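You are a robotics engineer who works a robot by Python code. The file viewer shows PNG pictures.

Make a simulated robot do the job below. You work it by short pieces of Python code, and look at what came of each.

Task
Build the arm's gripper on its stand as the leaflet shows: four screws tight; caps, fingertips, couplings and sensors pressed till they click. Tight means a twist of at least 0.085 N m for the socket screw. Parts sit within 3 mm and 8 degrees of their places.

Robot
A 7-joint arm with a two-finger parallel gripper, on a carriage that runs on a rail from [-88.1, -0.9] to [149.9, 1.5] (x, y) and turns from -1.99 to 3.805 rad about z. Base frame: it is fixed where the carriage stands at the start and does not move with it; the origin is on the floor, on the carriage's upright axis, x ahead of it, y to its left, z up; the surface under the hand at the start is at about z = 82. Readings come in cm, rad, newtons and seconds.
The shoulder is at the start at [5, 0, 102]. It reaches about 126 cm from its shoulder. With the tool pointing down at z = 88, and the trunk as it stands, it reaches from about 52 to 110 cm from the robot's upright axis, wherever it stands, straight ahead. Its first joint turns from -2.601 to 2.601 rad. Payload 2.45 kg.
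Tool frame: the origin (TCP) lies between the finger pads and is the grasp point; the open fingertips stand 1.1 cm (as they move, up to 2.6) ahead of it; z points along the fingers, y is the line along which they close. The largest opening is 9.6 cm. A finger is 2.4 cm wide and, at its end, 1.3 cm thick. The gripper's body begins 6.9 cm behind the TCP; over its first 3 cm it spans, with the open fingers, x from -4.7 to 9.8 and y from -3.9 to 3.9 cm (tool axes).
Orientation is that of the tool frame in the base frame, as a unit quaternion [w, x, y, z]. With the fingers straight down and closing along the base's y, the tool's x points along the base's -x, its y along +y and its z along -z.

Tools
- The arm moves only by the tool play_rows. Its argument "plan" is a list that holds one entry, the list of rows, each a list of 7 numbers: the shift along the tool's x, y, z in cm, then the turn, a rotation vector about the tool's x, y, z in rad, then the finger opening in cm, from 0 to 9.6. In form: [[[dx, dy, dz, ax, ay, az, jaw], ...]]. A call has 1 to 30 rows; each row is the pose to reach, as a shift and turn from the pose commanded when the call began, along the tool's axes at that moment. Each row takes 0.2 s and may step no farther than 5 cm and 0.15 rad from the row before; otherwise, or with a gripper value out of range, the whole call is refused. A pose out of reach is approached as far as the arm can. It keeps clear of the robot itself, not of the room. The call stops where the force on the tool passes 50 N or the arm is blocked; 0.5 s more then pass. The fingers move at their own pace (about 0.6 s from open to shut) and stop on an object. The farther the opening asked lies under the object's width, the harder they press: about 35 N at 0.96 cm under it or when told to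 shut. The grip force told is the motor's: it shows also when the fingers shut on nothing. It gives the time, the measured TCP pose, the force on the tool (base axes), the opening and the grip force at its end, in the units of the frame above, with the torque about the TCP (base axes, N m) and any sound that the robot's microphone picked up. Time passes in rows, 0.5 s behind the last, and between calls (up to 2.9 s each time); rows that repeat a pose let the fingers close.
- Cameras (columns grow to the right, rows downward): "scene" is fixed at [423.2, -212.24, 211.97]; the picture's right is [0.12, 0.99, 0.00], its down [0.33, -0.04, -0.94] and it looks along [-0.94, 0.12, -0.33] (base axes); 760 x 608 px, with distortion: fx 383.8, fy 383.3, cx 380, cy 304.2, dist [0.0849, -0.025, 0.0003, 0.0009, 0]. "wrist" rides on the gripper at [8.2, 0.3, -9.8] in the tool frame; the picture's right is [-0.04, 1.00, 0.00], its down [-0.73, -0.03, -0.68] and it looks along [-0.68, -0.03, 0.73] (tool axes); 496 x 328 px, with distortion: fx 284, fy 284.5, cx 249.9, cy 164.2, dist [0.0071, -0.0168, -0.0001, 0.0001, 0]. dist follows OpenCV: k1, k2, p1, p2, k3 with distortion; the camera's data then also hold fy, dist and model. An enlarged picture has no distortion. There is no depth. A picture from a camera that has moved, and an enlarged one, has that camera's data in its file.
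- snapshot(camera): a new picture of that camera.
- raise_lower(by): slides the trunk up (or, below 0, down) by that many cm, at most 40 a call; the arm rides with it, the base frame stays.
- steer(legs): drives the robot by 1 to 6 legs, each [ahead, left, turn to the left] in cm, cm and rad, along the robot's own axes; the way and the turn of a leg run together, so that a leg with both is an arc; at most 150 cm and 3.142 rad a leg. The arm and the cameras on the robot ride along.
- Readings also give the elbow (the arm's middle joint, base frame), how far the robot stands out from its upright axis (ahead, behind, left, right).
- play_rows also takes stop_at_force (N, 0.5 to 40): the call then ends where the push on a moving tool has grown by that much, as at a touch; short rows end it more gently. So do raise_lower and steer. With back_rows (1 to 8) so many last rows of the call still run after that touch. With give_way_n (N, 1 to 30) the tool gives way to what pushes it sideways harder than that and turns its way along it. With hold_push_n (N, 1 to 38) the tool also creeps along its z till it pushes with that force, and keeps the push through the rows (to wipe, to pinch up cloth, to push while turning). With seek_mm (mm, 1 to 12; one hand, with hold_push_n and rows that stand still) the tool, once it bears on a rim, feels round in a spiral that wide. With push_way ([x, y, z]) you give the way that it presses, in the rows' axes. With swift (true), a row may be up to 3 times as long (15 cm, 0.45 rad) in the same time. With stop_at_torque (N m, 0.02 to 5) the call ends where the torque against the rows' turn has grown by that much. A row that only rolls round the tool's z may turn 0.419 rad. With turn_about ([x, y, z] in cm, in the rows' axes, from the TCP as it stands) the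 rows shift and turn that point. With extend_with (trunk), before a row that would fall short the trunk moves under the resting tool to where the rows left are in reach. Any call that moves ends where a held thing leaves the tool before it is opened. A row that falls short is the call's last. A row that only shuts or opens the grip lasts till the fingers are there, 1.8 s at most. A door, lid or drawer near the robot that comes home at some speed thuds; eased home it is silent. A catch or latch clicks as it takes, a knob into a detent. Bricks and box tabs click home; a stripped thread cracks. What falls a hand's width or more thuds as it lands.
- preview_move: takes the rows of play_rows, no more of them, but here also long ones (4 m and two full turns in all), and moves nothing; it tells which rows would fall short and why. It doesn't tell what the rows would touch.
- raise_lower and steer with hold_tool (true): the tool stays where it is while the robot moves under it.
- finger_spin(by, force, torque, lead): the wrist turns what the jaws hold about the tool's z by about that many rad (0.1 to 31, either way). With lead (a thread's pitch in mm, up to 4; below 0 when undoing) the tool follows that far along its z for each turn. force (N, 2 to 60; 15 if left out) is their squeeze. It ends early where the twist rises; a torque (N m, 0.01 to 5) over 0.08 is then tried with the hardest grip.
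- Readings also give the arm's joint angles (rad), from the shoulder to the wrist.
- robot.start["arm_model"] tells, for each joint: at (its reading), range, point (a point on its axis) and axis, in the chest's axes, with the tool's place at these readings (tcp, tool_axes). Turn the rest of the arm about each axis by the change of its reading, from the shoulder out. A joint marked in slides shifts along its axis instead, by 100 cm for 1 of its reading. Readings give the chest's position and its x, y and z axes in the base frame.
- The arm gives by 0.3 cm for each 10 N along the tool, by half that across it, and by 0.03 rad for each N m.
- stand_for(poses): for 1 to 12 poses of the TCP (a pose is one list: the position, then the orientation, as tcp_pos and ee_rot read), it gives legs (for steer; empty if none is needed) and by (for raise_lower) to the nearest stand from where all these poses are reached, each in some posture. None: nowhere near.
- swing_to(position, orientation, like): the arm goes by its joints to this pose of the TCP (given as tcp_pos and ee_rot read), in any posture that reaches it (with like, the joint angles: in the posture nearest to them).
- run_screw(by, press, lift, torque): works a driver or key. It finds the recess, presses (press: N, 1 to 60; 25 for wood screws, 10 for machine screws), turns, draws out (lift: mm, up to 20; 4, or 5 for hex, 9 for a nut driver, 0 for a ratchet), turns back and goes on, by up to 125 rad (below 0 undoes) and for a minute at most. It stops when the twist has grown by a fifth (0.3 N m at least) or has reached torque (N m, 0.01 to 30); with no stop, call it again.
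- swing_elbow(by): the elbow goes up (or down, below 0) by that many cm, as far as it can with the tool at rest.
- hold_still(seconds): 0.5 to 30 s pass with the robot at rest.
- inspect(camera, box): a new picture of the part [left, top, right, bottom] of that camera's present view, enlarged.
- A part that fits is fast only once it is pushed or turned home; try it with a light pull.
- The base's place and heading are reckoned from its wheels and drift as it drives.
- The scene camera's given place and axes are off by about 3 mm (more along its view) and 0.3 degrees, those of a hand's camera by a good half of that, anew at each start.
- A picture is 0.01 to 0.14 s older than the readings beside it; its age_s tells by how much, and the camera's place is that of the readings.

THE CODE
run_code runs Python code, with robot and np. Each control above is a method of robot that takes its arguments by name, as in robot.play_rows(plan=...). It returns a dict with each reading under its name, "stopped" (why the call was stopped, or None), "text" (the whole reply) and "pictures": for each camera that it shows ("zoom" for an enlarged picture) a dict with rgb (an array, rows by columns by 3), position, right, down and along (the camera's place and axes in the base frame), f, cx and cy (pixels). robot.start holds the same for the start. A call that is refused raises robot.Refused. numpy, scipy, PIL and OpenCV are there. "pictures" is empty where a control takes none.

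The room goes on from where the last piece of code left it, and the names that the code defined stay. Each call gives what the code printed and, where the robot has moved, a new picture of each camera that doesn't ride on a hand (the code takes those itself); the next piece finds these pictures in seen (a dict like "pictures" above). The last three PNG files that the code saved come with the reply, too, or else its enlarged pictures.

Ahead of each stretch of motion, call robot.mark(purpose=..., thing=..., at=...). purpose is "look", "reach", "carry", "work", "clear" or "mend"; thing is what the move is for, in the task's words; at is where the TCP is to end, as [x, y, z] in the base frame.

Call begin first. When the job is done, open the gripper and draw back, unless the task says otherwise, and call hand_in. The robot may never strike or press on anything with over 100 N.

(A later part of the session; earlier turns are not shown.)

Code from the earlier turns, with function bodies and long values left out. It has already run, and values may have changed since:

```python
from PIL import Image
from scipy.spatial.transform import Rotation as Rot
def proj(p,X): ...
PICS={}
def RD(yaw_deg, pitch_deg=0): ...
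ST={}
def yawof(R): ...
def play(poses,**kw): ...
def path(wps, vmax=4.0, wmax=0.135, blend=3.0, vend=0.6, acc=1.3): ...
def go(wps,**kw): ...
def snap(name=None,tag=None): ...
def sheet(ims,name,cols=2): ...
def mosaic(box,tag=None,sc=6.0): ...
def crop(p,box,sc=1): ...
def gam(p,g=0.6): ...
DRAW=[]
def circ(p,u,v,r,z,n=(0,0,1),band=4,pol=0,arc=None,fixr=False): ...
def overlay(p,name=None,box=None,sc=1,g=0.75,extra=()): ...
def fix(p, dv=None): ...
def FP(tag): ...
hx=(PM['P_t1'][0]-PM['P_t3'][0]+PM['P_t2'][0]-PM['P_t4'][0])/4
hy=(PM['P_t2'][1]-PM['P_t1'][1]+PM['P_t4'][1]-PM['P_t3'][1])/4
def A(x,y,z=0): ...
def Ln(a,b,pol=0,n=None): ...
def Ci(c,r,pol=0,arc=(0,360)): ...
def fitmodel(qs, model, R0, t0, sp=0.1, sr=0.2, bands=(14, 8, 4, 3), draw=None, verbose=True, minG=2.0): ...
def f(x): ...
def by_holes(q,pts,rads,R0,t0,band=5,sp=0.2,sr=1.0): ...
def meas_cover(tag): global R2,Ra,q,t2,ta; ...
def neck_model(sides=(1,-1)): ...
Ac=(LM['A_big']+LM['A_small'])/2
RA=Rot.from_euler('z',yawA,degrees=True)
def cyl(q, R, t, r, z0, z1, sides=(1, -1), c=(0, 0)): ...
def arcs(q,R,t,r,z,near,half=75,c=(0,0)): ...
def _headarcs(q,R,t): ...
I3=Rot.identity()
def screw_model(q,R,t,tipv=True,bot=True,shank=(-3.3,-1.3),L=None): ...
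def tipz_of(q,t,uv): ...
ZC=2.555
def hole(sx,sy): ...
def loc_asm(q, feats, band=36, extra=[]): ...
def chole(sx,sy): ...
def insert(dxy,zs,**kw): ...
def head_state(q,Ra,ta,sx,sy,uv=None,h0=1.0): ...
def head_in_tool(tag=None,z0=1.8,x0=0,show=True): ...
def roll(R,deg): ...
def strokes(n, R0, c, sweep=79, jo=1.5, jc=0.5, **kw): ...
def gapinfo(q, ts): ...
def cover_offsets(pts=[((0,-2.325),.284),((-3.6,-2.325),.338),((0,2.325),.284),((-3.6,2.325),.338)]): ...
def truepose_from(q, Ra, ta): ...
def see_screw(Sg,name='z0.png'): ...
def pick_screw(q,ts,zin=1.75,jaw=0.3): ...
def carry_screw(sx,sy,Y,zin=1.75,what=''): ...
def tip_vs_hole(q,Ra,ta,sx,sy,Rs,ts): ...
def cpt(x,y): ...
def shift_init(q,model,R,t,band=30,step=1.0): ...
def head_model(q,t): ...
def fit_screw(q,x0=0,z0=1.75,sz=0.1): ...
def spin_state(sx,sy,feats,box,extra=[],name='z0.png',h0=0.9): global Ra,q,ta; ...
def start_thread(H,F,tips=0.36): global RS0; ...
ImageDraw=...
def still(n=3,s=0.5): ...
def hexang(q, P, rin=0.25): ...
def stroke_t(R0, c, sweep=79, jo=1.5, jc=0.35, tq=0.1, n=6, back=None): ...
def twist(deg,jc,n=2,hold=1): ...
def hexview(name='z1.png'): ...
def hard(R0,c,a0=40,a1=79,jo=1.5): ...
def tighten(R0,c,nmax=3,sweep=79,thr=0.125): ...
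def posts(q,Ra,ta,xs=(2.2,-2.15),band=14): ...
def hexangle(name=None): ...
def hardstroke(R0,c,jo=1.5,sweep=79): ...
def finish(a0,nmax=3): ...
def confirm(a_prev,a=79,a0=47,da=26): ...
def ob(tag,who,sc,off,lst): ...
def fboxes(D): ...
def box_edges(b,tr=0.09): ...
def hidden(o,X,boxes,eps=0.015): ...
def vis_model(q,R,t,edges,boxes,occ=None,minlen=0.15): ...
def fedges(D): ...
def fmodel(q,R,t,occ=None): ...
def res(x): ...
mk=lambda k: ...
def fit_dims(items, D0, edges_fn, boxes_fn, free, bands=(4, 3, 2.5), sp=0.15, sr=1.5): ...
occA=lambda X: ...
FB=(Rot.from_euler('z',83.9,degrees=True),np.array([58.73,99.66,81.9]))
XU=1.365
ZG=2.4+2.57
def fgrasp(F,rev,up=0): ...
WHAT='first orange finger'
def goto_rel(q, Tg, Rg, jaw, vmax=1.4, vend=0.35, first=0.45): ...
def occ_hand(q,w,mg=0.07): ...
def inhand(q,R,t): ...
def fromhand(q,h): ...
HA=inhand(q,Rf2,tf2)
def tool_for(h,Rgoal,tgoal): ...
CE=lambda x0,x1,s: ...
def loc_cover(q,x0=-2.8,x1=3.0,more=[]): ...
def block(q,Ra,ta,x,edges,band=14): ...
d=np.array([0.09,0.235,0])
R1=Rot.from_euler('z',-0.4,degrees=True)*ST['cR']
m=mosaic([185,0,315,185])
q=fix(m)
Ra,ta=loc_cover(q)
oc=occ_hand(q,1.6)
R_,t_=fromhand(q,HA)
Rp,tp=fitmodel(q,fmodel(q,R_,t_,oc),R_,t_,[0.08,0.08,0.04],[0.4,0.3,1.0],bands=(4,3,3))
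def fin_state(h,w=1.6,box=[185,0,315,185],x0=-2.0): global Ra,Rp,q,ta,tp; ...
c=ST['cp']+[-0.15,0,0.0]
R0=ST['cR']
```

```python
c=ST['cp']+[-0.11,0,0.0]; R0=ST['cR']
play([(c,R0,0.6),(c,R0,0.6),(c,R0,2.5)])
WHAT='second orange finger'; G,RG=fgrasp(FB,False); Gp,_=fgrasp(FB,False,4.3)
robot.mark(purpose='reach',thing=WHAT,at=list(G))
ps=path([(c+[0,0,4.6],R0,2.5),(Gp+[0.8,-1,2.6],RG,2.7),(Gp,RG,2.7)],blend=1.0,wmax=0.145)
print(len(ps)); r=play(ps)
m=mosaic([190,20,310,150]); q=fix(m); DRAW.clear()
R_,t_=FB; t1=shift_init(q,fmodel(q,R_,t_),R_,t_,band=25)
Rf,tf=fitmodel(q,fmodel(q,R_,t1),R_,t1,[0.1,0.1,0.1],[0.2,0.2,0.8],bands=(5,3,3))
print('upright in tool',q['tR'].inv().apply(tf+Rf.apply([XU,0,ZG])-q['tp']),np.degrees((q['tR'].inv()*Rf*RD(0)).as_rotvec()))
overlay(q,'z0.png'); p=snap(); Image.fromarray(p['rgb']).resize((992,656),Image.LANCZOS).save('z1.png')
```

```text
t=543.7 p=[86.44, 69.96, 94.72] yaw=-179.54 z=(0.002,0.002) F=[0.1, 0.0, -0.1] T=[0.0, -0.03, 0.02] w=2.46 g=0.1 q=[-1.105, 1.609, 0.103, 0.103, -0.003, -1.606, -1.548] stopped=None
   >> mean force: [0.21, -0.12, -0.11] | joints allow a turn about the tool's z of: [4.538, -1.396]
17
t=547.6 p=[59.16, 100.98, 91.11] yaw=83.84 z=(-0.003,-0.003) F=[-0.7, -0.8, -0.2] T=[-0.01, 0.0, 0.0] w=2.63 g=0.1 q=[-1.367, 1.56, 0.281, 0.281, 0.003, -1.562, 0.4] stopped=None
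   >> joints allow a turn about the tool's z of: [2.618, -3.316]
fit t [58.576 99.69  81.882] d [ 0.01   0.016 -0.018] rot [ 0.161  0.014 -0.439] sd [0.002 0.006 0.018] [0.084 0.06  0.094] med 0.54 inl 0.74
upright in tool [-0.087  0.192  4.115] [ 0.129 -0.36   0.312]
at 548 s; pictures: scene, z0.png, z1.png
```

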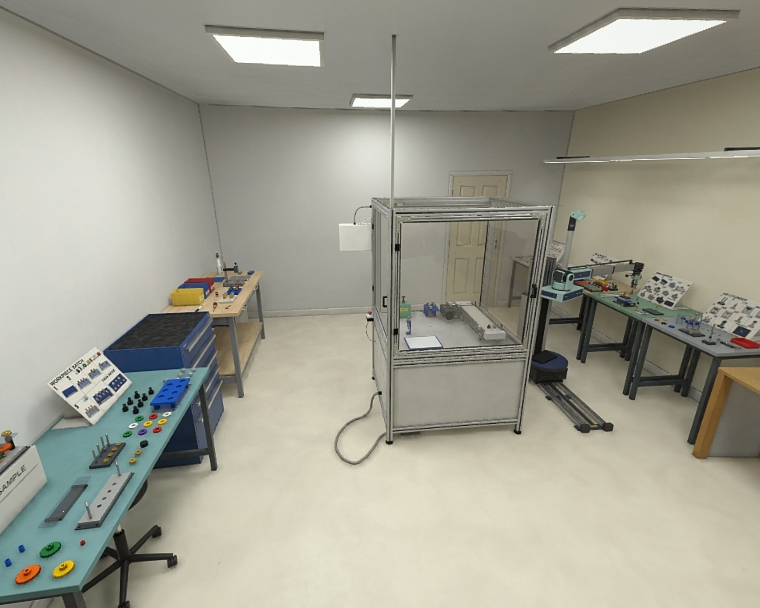

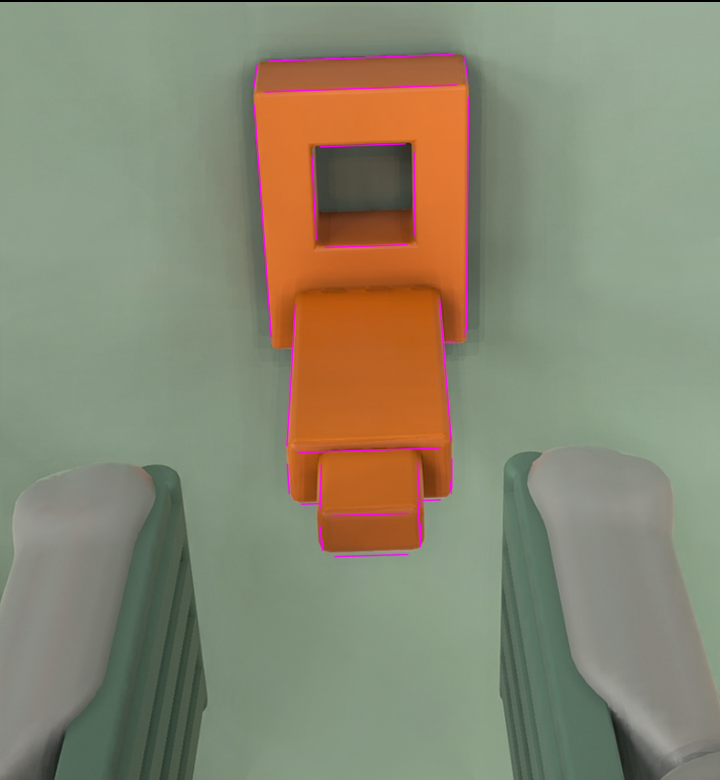

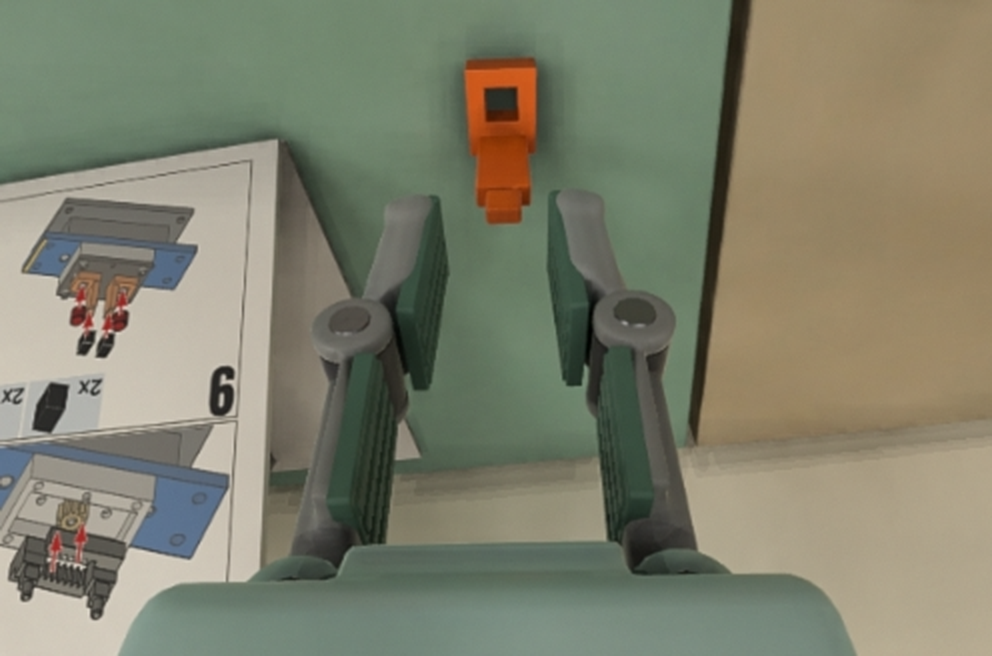

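```python
Tg,Rg=fgrasp((Rf,tf),False); ps,T,R1=goto_rel(q,Tg+[0,-0.04,-0.03],Rg,2.6)
r=play(ps+[(T,R1,2.5),(T,R1,0.6)])
m=mosaic([205,30,295,180]); q=fix(m); DRAW.clear()
oc=occ_hand(q,1.6); t1=shift_init(q,fmodel(q,Rf,tf,oc),Rf,tf,band=24)
Rf2,tf2=fitmodel(q,fmodel(q,Rf,t1,oc),Rf,t1,[0.1,0.1,0.1],[0.4,0.4,1.0],bands=(5,3,3))
HB=inhand(q,Rf2,tf2); print('in hand',HB[1],np.degrees((HB[0]*RD(0)).as_rotvec())); overlay(q,'z0.png')
if 1.4<r['gripper_width']<1.75:
    Rgoal=RA*Rot.from_euler('z',180,degrees=True); T,Rt=tool_for(HB,Rgoal,A(2.42,0.05,4.6+0.45)); print(T,yawof(Rt),Rt.as_matrix()[:,2])
    robot.mark(purpose='carry',thing=WHAT,at=list(T+[0,0,-2.35]))
    p0=ST['cp'].copy(); R0=ST['cR']; j=ST['jaw']
    r=go([(p0+[0,-0.5,7],R0,j),(T+[0.5,4.0,2.8],Rt,j),(T+[0.1,0,1.6],Rt,j),(T,Rt,j)],blend=1.5,wmax=0.145)
    m=mosaic([170,0,330,190]); q=fix(m); DRAW.clear(); overlay(q,'z1.png')
```

```text
t=549.5 p=[58.89, 100.96, 86.95] yaw=83.35 z=(0.006,0.005) F=[-0.2, -0.1, 0.9] T=[-0.03, 0.0, -0.02] w=1.6 g=32.8 q=[-1.37, 1.52, 0.281, 0.281, -0.007, -1.517, 0.412] stopped=None
   >> mean force: [-0.15, 0.2, 0.16] | joints allow a turn about the tool's z of: [2.443, -3.316]
fit t [58.837 99.563 81.975] d [ 0.059 -0.046  0.093] rot [ 0.286 -0.549 -0.302] sd [0.003 0.006 0.016] [0.129 0.063 0.126] med 0.69 inl 0.72
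in hand [ 1.368 -0.023  5.043] [ 0.145 -0.212  0.105]
[88.746 69.822 96.944] -179.381774994886 [ 0.004 -0.003 -1.   ]
t=553.6 p=[88.75, 69.82, 96.88] yaw=-179.54 z=(0.006,-0.004) F=[0.4, -0.7, -0.2] T=[0.02, 0.01, -0.02] w=1.6 g=32.8 q=[-1.073, 1.642, 0.103, 0.103, -0.007, -1.646, -1.583] stopped=None
   >> joints allow a turn about the tool's z of: [4.538, -1.396]
at 554 s; pictures: scene, z0.png, z1.png
```

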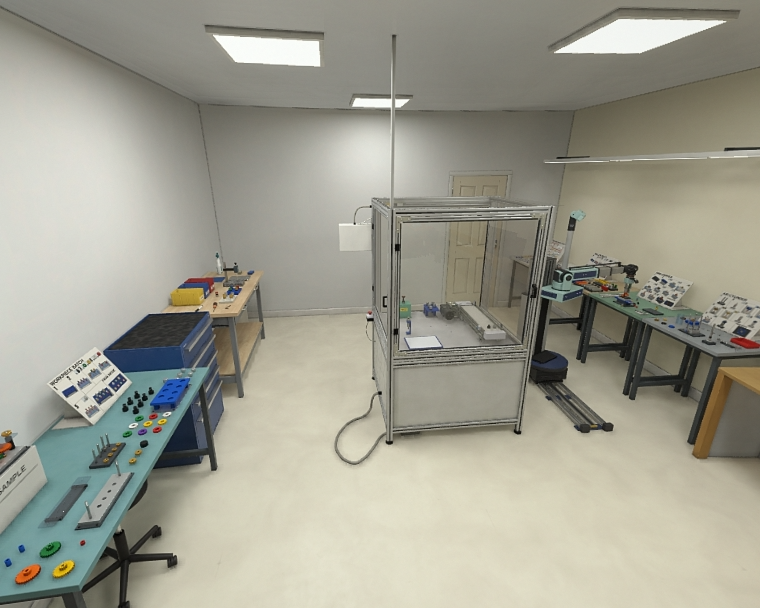

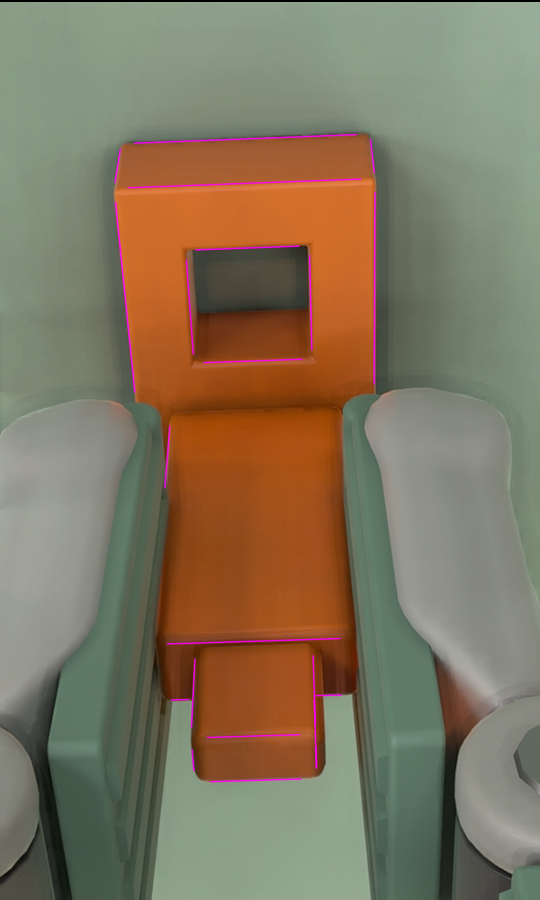

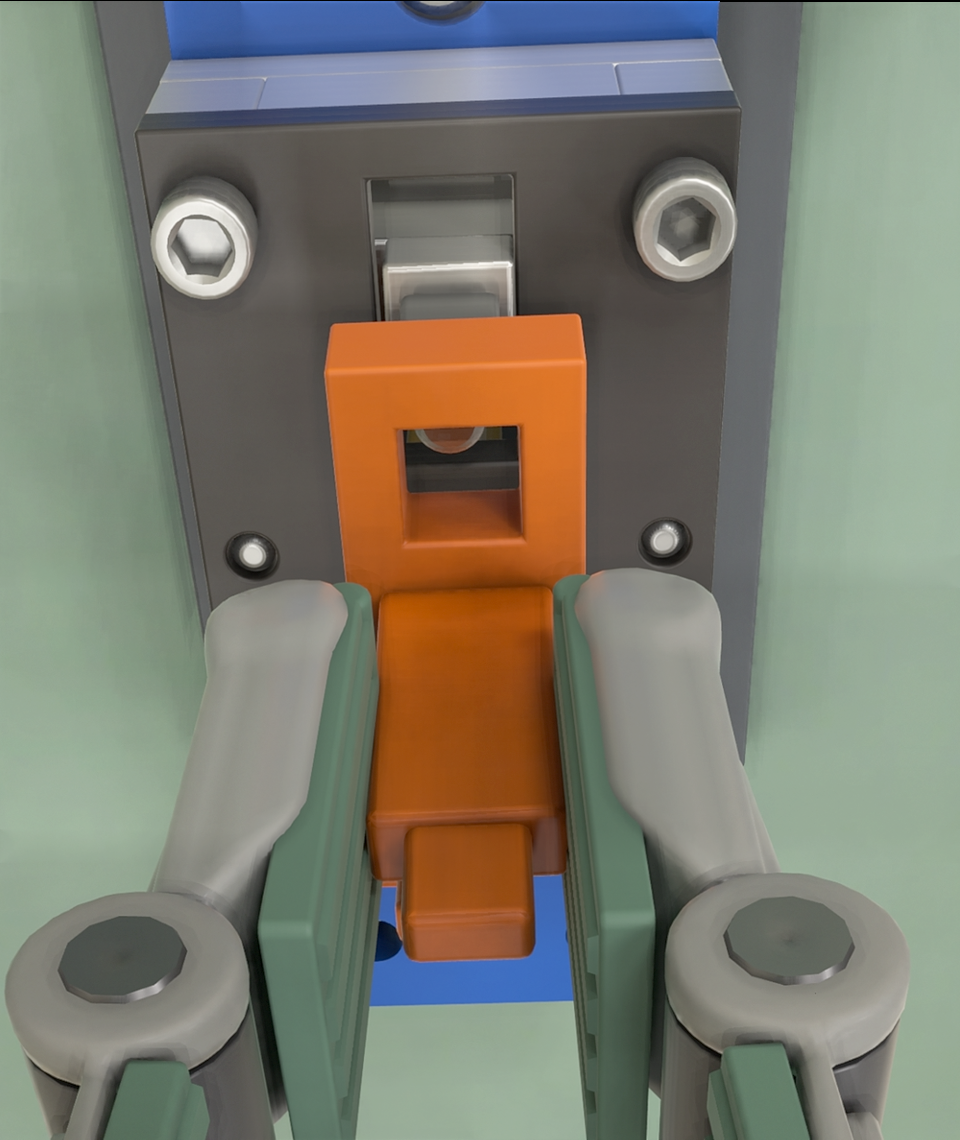

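```python
DRAW.clear()
EX=[Ln(cpt(4.46,-2.7),cpt(4.46,2.7))]
Ra,ta=loc_cover(q,x0=-0.5,x1=2.7,more=EX)
bR=block(q,Ra,ta,2.4,['in+',Ln([.25,.648,0],[.72,.648,0]),Ln([.25,-.648,0],[.72,-.648,0])]); print('right block',bR)
oc=occ_hand(q,1.6); R_,t_=fromhand(q,HB)
Rp,tp=fitmodel(q,fmodel(q,R_,t_,oc),R_,t_,[0.08,0.08,0.04],[0.4,0.3,1.0],bands=(4,3,3))
print('finger in asm',Ra.inv().apply(tp-ta),np.degrees((Ra.inv()*Rp).as_euler('xyz'))); overlay(q,'z0.png')
```

```text
shifts [(2.0, 3.0, 2.5), (-3.0, 2.0, 2.4)]
fit t [87.745 69.778 86.991] d [-0.044  0.002 -0.066] rot [-0.013  0.107 -0.05 ] sd [0.007 0.004 0.011] [0.095 0.094 0.057] med 0.43 inl 0.79
asm shift [0.032 0.002 0.134]
right block [ 2.41  -0.003  2.7  ]
fit t [90.227 69.671 92.048] d [0.007 0.    0.015] rot [ 0.127  0.064 -0.19 ] sd [0.006 0.003 0.015] [0.065 0.124 0.127] med 0.83 inl 0.68
finger in asm [ 2.472 -0.128  5.063] [ -0.273   0.203 179.822]
at 554 s; pictures: z0.png
```

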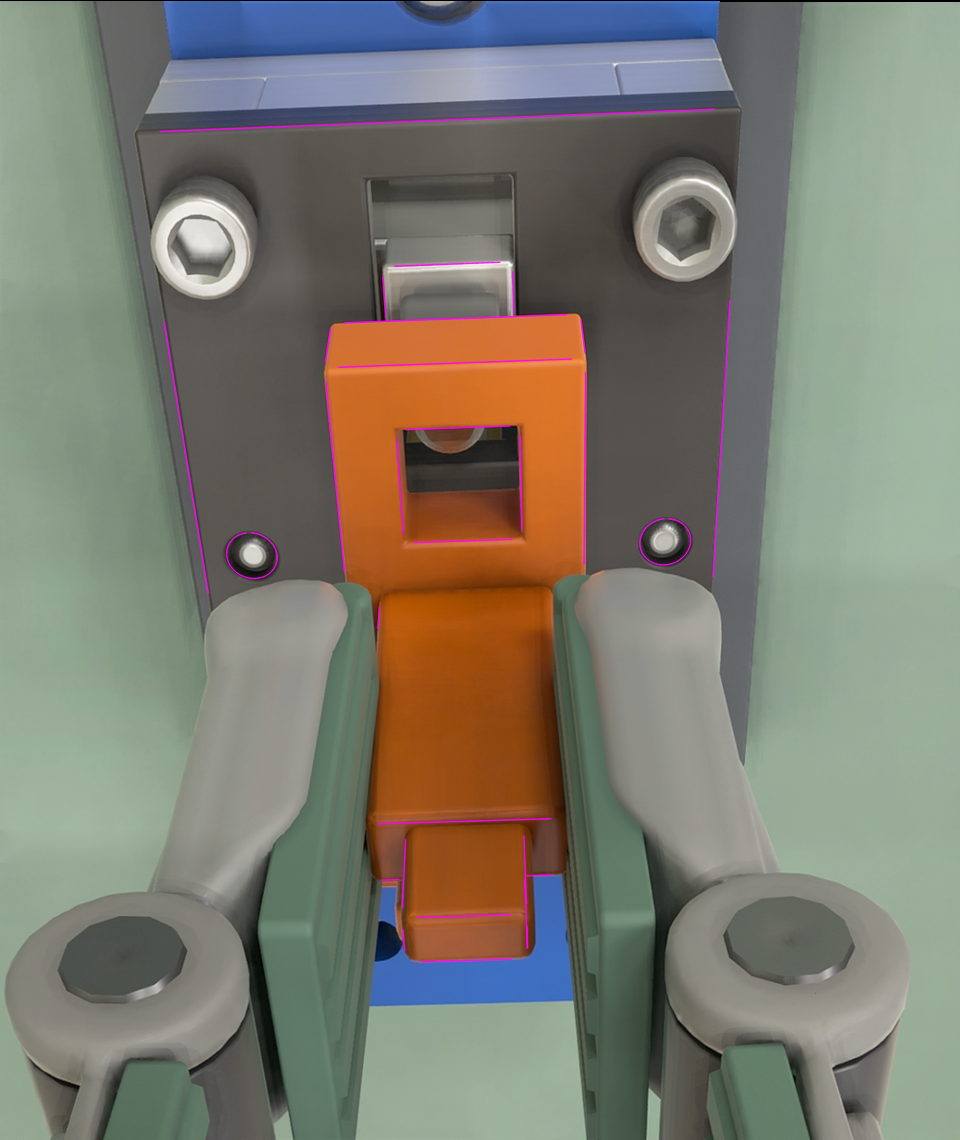

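```python
c=ST['cp'].copy(); d=np.array([-0.06,0.12,0])
r=play([(c+d*f+[0,0,-z],ST['cR'],ST['jaw']) for f,z in((0.8,0.1),(1,0.25),(1,0.48),(1,0.75),(1,1.02),(1,1.22))],stop_at_force=3)
def finB():
    global q,Ra,ta,Rp,tp
    m=mosaic([185,0,315,175]); q=fix(m); DRAW.clear(); Ra,ta=loc_cover(q,x0=0.3,x1=2.7,more=EX)
    oc=occ_hand(q,1.6); R_,t_=fromhand(q,HB)
    Rp,tp=fitmodel(q,fmodel(q,R_,t_,oc),R_,t_,[0.08,0.08,0.04],[0.4,0.3,1.0],bands=(4,3,3))
    print('finger in asm',Ra.inv().apply(tp-ta),np.degrees((Ra.inv()*Rp).as_euler('xyz'))); overlay(q,'z0.png')
finB()
```

```text
t=555.3 p=[88.8, 69.96, 95.74] yaw=-179.54 z=(0.006,-0.002) F=[0.6, 1.1, -0.8] T=[-0.01, 0.0, -0.01] w=1.6 g=33.4 q=[-1.072, 1.625, 0.105, 0.105, -0.007, -1.627, -1.583] stopped=None
   >> joints allow a turn about the tool's z of: [4.538, -1.396]
shifts [(5.0, 17.0, 1.3), (-22.0, 16.0, 1.2)]
fit t [88.167 69.835 87.933] d [ 0.038 -0.006  0.025] rot [-0.03   0.019 -0.125] sd [0.011 0.008 0.028] [0.096 0.098 0.061] med 0.30 inl 0.72
asm shift [0.454 0.06  1.076]
fit t [90.192 69.805 90.748] d [ 0.01  -0.003  0.029] rot [ 0.017  0.017 -0.17 ] sd [0.005 0.002 0.014] [0.063 0.118 0.124] med 0.67 inl 0.80
finger in asm [ 2.024 -0.045  2.817] [ -0.122   0.28  179.802]
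at 555 s; pictures: scene, z0.png
```

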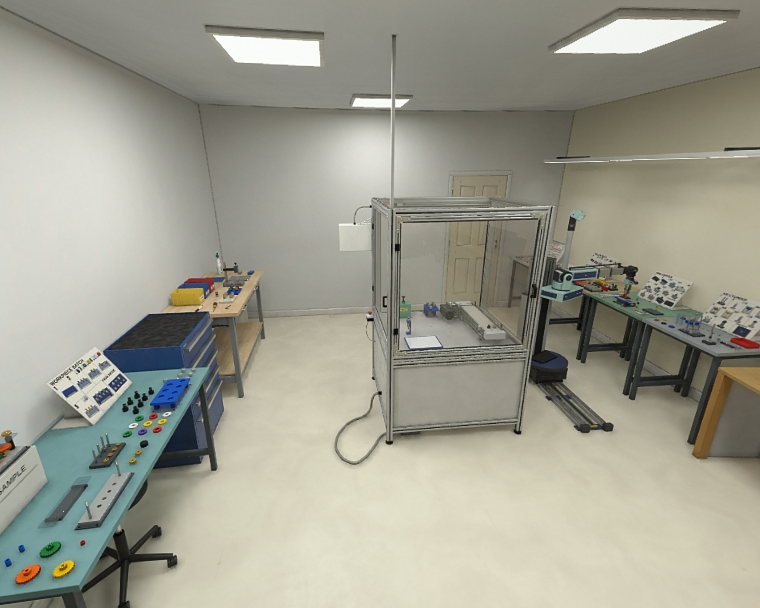

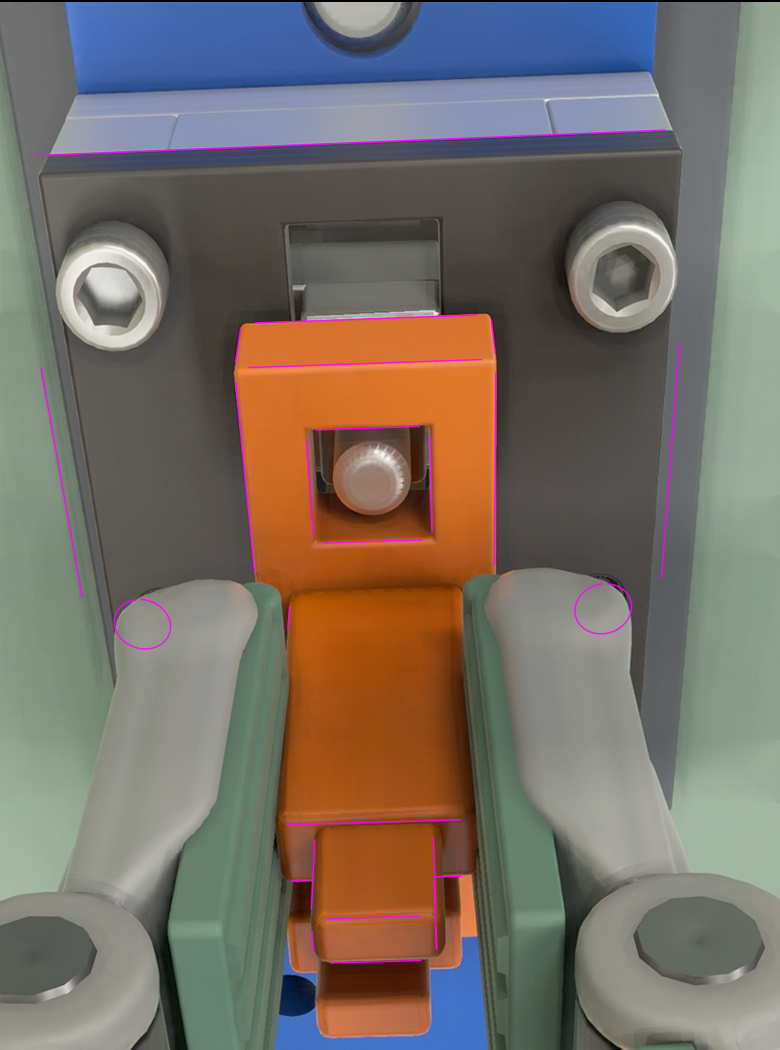

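```python
HD=lambda sx,sy:(np.array([sx*hx,sy*hy,ZC+0.63]),.325)
def finB(new=True):
    global q,Ra,ta,Rp,tp
    if new: q=fix(mosaic([185,0,315,175]))
    DRAW.clear(); Ra,ta=loc_asm(q,[HD(1,1),HD(1,-1)],extra=EX+[CE(0.6,2.7,1),CE(0.6,2.7,-1)])
    oc=occ_hand(q,1.6); R_,t_=fromhand(q,HB)
    Rp,tp=fitmodel(q,fmodel(q,R_,t_,oc),R_,t_,[0.08,0.08,0.04],[0.4,0.3,1.0],bands=(4,3,3))
    print('finger in asm',Ra.inv().apply(tp-ta),np.degrees((Ra.inv()*Rp).as_euler('xyz')))
    W=ta+Ra.apply([2.42,0,4.52]); c=circ(q,*proj(q,shift_init(q,[Ci([0,0,0],.35)],I3,W,band=16))[0],.35,W[2],band=4); print('post',Ra.inv().apply(c['C']-ta),c['r'])
    overlay(q,'z0.png')
finB(False)
```

```text
shifts [(-1.0, 2.0, 2.9), (0.0, 6.0, 2.3)]
fit t [87.708 69.78  86.907] d [ 0.013 -0.012  0.004] rot [-0.085 -0.032  0.02 ] sd [0.007 0.004 0.01 ] [0.086 0.096 0.047] med 0.30 inl 0.91
asm shift [-0.005  0.004  0.05 ]
fit t [90.192 69.805 90.748] d [ 0.01  -0.003  0.029] rot [ 0.017  0.017 -0.17 ] sd [0.005 0.002 0.014] [0.063 0.118 0.124] med 0.67 inl 0.80
finger in asm [2.487 0.002 3.84 ] [ -0.185   0.219 179.804]
post [ 2.419 -0.007  4.52 ] 0.34849654031556704
at 555 s; pictures: z0.png
```

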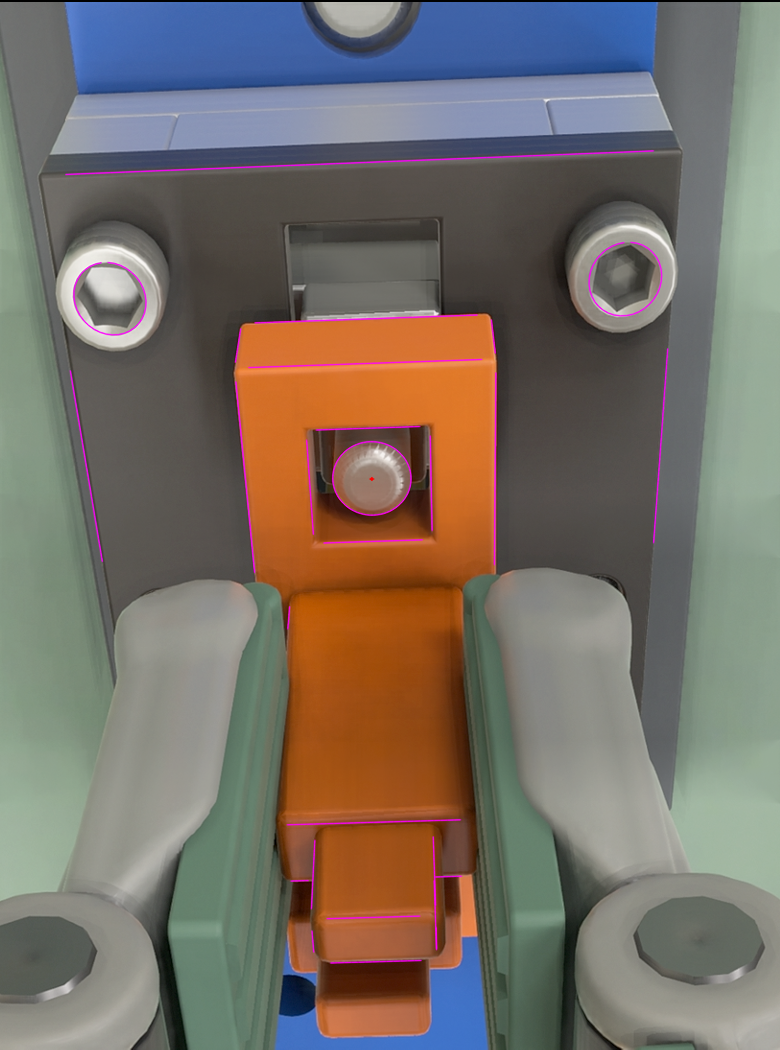

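```python
r=insert([-0.03,-0.04],[0.08,0.2,0.33,0.5,0.7,0.9,1.05,1.17,1.28,1.38],stop_at_force=4); finB()
```

```text
t=556.9 p=[88.9, 69.85, 95.3] yaw=-179.54 z=(0.006,-0.002) F=[0.0, 0.0, -0.7] T=[0.02, 0.0, 0.03] w=1.6 g=32.5 q=[-1.073, 1.62, 0.103, 0.103, -0.007, -1.621, -1.581] stopped=stopped in row 6: the force on the tool changed by as much as was asked; the commanded pose now lies on the row's line, as far along as the tool got
   >> joints allow a turn about the tool's z of: [4.538, -1.396] | stopped in row 6: the force on the tool changed by as much as was asked; the commanded pose now lies on the row's line, as far along as the tool got
shifts [(-8.0, 3.0, 2.8), (-9.0, 6.0, 2.3)]
fit t [87.696 69.846 86.881] d [ 0.021 -0.013  0.026] rot [-0.08  -0.031  0.01 ] sd [0.007 0.004 0.01 ] [0.084 0.096 0.045] med 0.28 inl 0.92
asm shift [-0.017  0.071  0.024]
fit t [90.16  69.819 90.395] d [ 0.015 -0.005  0.033] rot [-0.049  0.014 -0.106] sd [0.005 0.003 0.015] [0.068 0.115 0.131] med 0.64 inl 0.77
finger in asm [ 2.466 -0.051  3.513] [ -0.195   0.204 179.842]
post [ 2.456 -0.022  4.52 ] 0.3493677778707426
at 557 s; pictures: scene, z0.png
```

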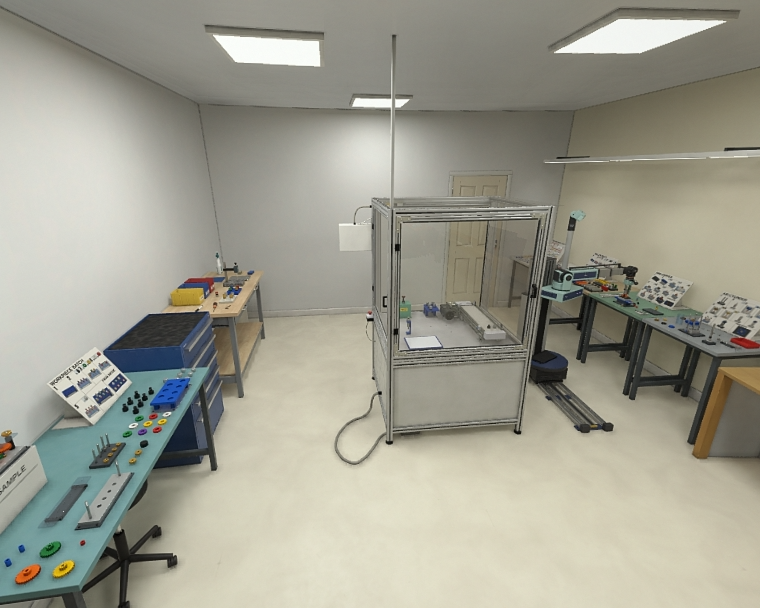

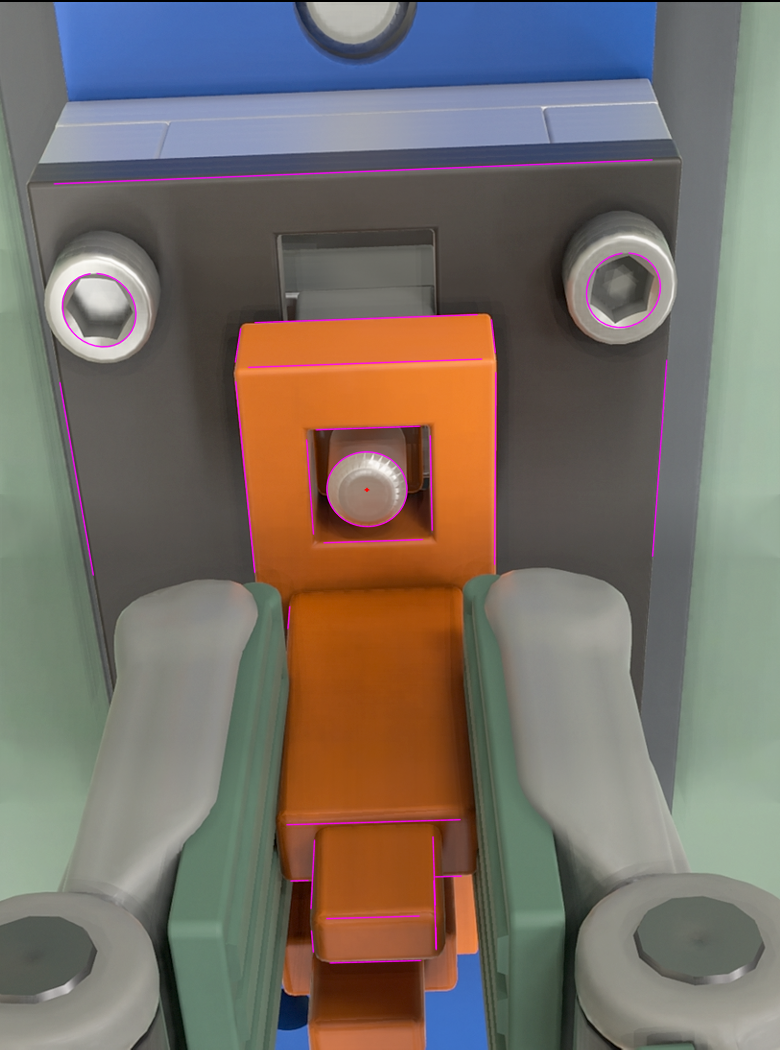

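```python
r=insert([0.0,0.04],[0.06,0.16,0.3,0.48,0.65,0.78,0.9,1.0,1.1],stop_at_force=5); finB()
```

```text
t=559.4 p=[88.82, 69.89, 94.55] yaw=-179.54 z=(0.006,-0.002) F=[0.1, -0.5, 0.8] T=[0.0, -0.01, 0.03] w=1.6 g=32.8 q=[-1.073, 1.607, 0.103, 0.103, -0.007, -1.611, -1.581] stopped=stopped in row 9: the force on the tool changed by as much as was asked; the commanded pose now lies on the row's line, as far along as the tool got
   >> joints allow a turn about the tool's z of: [4.538, -1.396] | stopped in row 9: the force on the tool changed by as much as was asked; the commanded pose now lies on the row's line, as far along as the tool got
shifts [(-15.0, -7.0, 2.4), (-35.0, -5.0, 2.2)]
fit t [87.523 70.026 86.233] d [-0.021  0.02  -0.051] rot [-0.024  0.003 -0.017] sd [0.009 0.007 0.02 ] [0.091 0.098 0.06 ] med 0.42 inl 0.68
asm shift [-0.19   0.25  -0.624]
fit t [90.248 69.932 89.643] d [ 0.018 -0.009  0.049] rot [-0.113  0.136  0.039] sd [0.005 0.002 0.015] [0.067 0.118 0.133] med 0.70 inl 0.81
finger in asm [ 2.724 -0.119  3.41 ] [ -0.003   0.02  179.912]
post [ 2.38  -0.105  4.52 ] 0.36616905482677065
at 559 s; pictures: scene, z0.png
```

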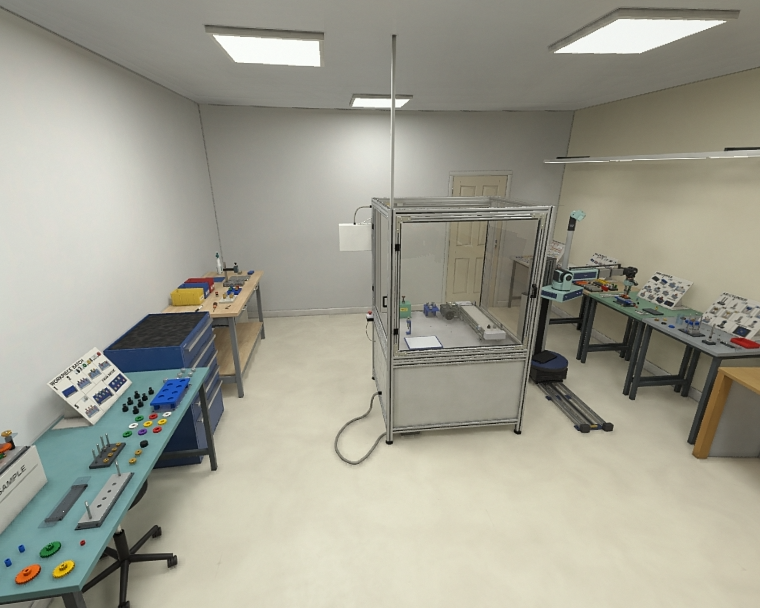

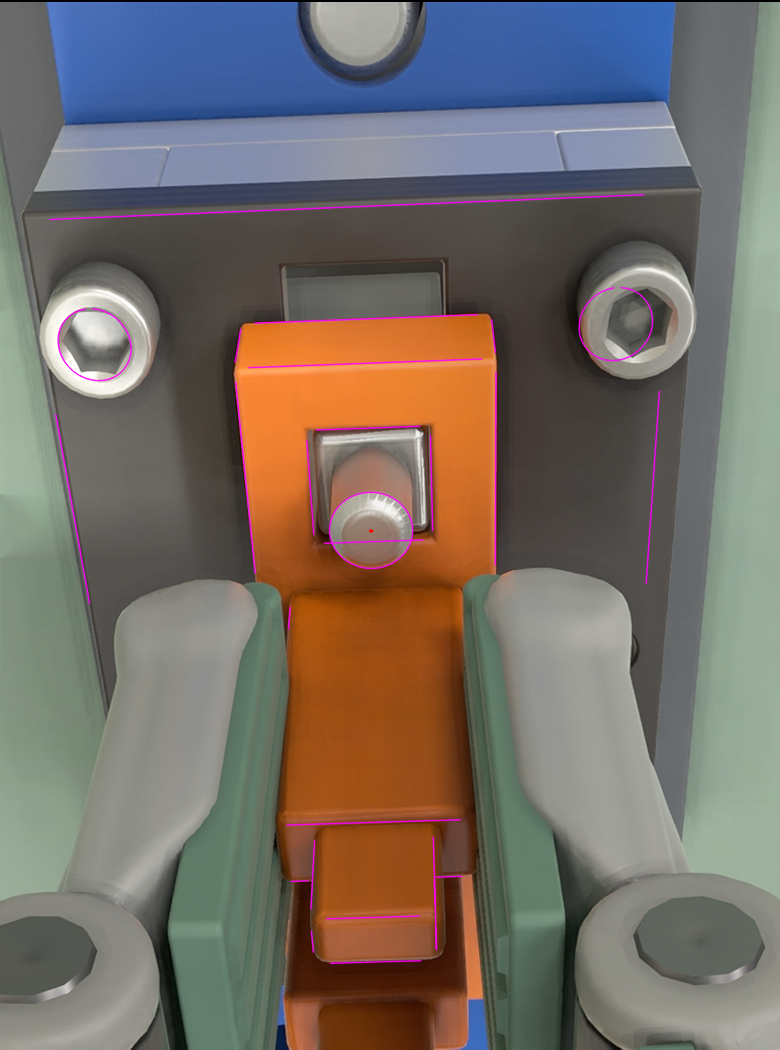

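```python
def loc2(q,model,band=30,R0=None,t0=None):
    R0=RA if R0 is None else R0; t0=Ac if t0 is None else t0
    t1=shift_init(q,model,R0,t0,band=band); R,t=fitmodel(q,model,R0,t1,0.12,0.1,bands=(9,6,4,3,3)); print('asm shift',t-Ac); return R,t
DRAW.clear(); Ra,ta=loc2(q,[Ci(*HD(1,1)),Ci(*HD(1,-1))]+EX+[CE(0.6,2.7,1),CE(0.6,2.7,-1)])
print('finger in asm',Ra.inv().apply(tp-ta),np.degrees((Ra.inv()*Rp).as_euler('xyz')))
W=ta+Ra.apply([2.42,0,4.52]); c=circ(q,*proj(q,shift_init(q,[Ci([0,0,0],.35)],I3,W,band=16))[0],.35,W[2],band=4); print('post',Ra.inv().apply(c['C']-ta),c['r'])
cand=[]
for t in PICS:
    try:
        qq=FP(t)
    except Exception as e: continue
    h,w=qq['rgb'].shape[:2]
    for nme,X in dict(capA=[94.85,75.6,83],capB=[98.65,74.87,83],t1=[90.5,78.5,83],t2=[88,83,83],cpl1=[80.7,89.1,83.5],cpl2=[93.7,64.25,83.5],sen1=[86.5,79.26,83.7],sen2=[106.9,87.1,83.7]).items():
        uv=proj(qq,X)[0]; d=(np.array(X)-qq['position'])@qq['along']
        if d>0 and 30<uv[0]<w-30 and 30<uv[1]<h-30 and qq['f']/d>30: cand.append((nme,t,int(qq['f']/d)))
from collections import defaultdict
dd=defaultdict(list)
for a_,b_,c_ in cand: dd[a_].append((b_,c_))
print(dict(dd))
def tile(tag,X,half=2.4,px=400):
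    qq=FP(tag); d=(np.array(X)-qq['position'])@qq['along']; uv=proj(qq,X)[0]; hp=half*qq['f']/d
    im=Image.fromarray(gam(crop(qq,[uv[0]-hp,uv[1]-hp,uv[0]+hp,uv[1]+hp],px/(2*hp)),0.6)['rgb']); ImageDraw.Draw(im).text((3,3),tag,fill=(255,255,0)); return im
sheet([tile(t,[95.6,75.3,82.6],3) for t,_ in dd['capA'][:16]],'z0.png',cols=4)
```

```text
fit t [88.152 69.915 87.009] d [ 0.076 -0.042  0.152] rot [ 0.02  -0.011 -0.008] sd [0.008 0.004 0.009] [0.092 0.098 0.059] med 0.36 inl 0.69
asm shift [0.439 0.139 0.152]
finger in asm [ 2.097 -0.     2.633] [  0.075   0.005 179.849]
post [ 2.595 -0.122  4.52 ] 0.35712078334590075
{'sen2': [('m3a', 34)], 'cpl1': [('m3b', 34), ('m4', 37), ('f5R', 44), ('m9c', 40), ('m12c', 128)], 'capA': [('m4', 45), ('m5b', 34), ('m8', 80), ('m13', 71), ('m14', 73), ('m14b', 73), ('m15', 75), ('m16', 75), ('m17a', 101), ('m19', 68), ('m20', 69), ('m21', 69), ('m22', 69), ('m23', 71), ('m24', 71), ('m27', 67), ('m28', 69), ('m29', 70), ('m30', 72), ('m31', 72), ('m35', 69), ('m36', 73), ('m37', 75), ('m38', 76), ('m39', 76), ('m40', 80)], 'capB': [('m4', 45), ('m5b', 33), ('m7', 67), ('m8', 71), ('m10', 64), ('m11', 67), ('m13b', 72), ('m14b', 74), ('m17a', 88), ('m35', 70), ('m36', 75), ('m37', 76), ('m38', 77), ('m39', 77), ('m40', 91)], 't1': [('m4', 43), ('m5b', 37), ('m7b', 86), ('m8b', 94), ('m9c', 36), ('m13', 65), ('m14', 67), ('m15', 69), ('m19', 63), ('m20', 64), ('m21', 64), ('m22', 64), ('m23', 66), ('m24', 66), ('m27', 62), ('m28', 64), ('m29', 64), ('m30', 66), ('m31', 66), ('m35', 64), ('m36', 68), ('m37', 69), ('m38', 70), ('m39', 70)], 't2': [('m4', 40), ('m7b', 95), ('m8b', 104), ('m9c', 37), ('m13', 59), ('m14', 60), ('m61', 64)], 'cpl2': [('m4', 57), ('m5b', 35), ('m7', 78), ('m8', 84), ('m9d', 37), ('m10', 74), ('m11', 77),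 ('m40', 79), ('m60', 70)], 'sen1': [('m4', 43), ('m5b', 40), ('m7b', 104), ('m8b', 114), ('m9c', 39), ('m13', 66), ('m14', 67), ('m15', 69), ('m19', 63), ('m20', 64), ('m21', 64), ('m22', 64), ('m23', 66), ('m24', 66), ('m27', 62), ('m28', 63), ('m29', 64), ('m30', 66), ('m31', 66), ('m35', 64), ('m36', 68), ('m37', 69), ('m38', 70), ('m39', 70), ('m61', 70)]}
at 559 s; pictures: z0.png
```

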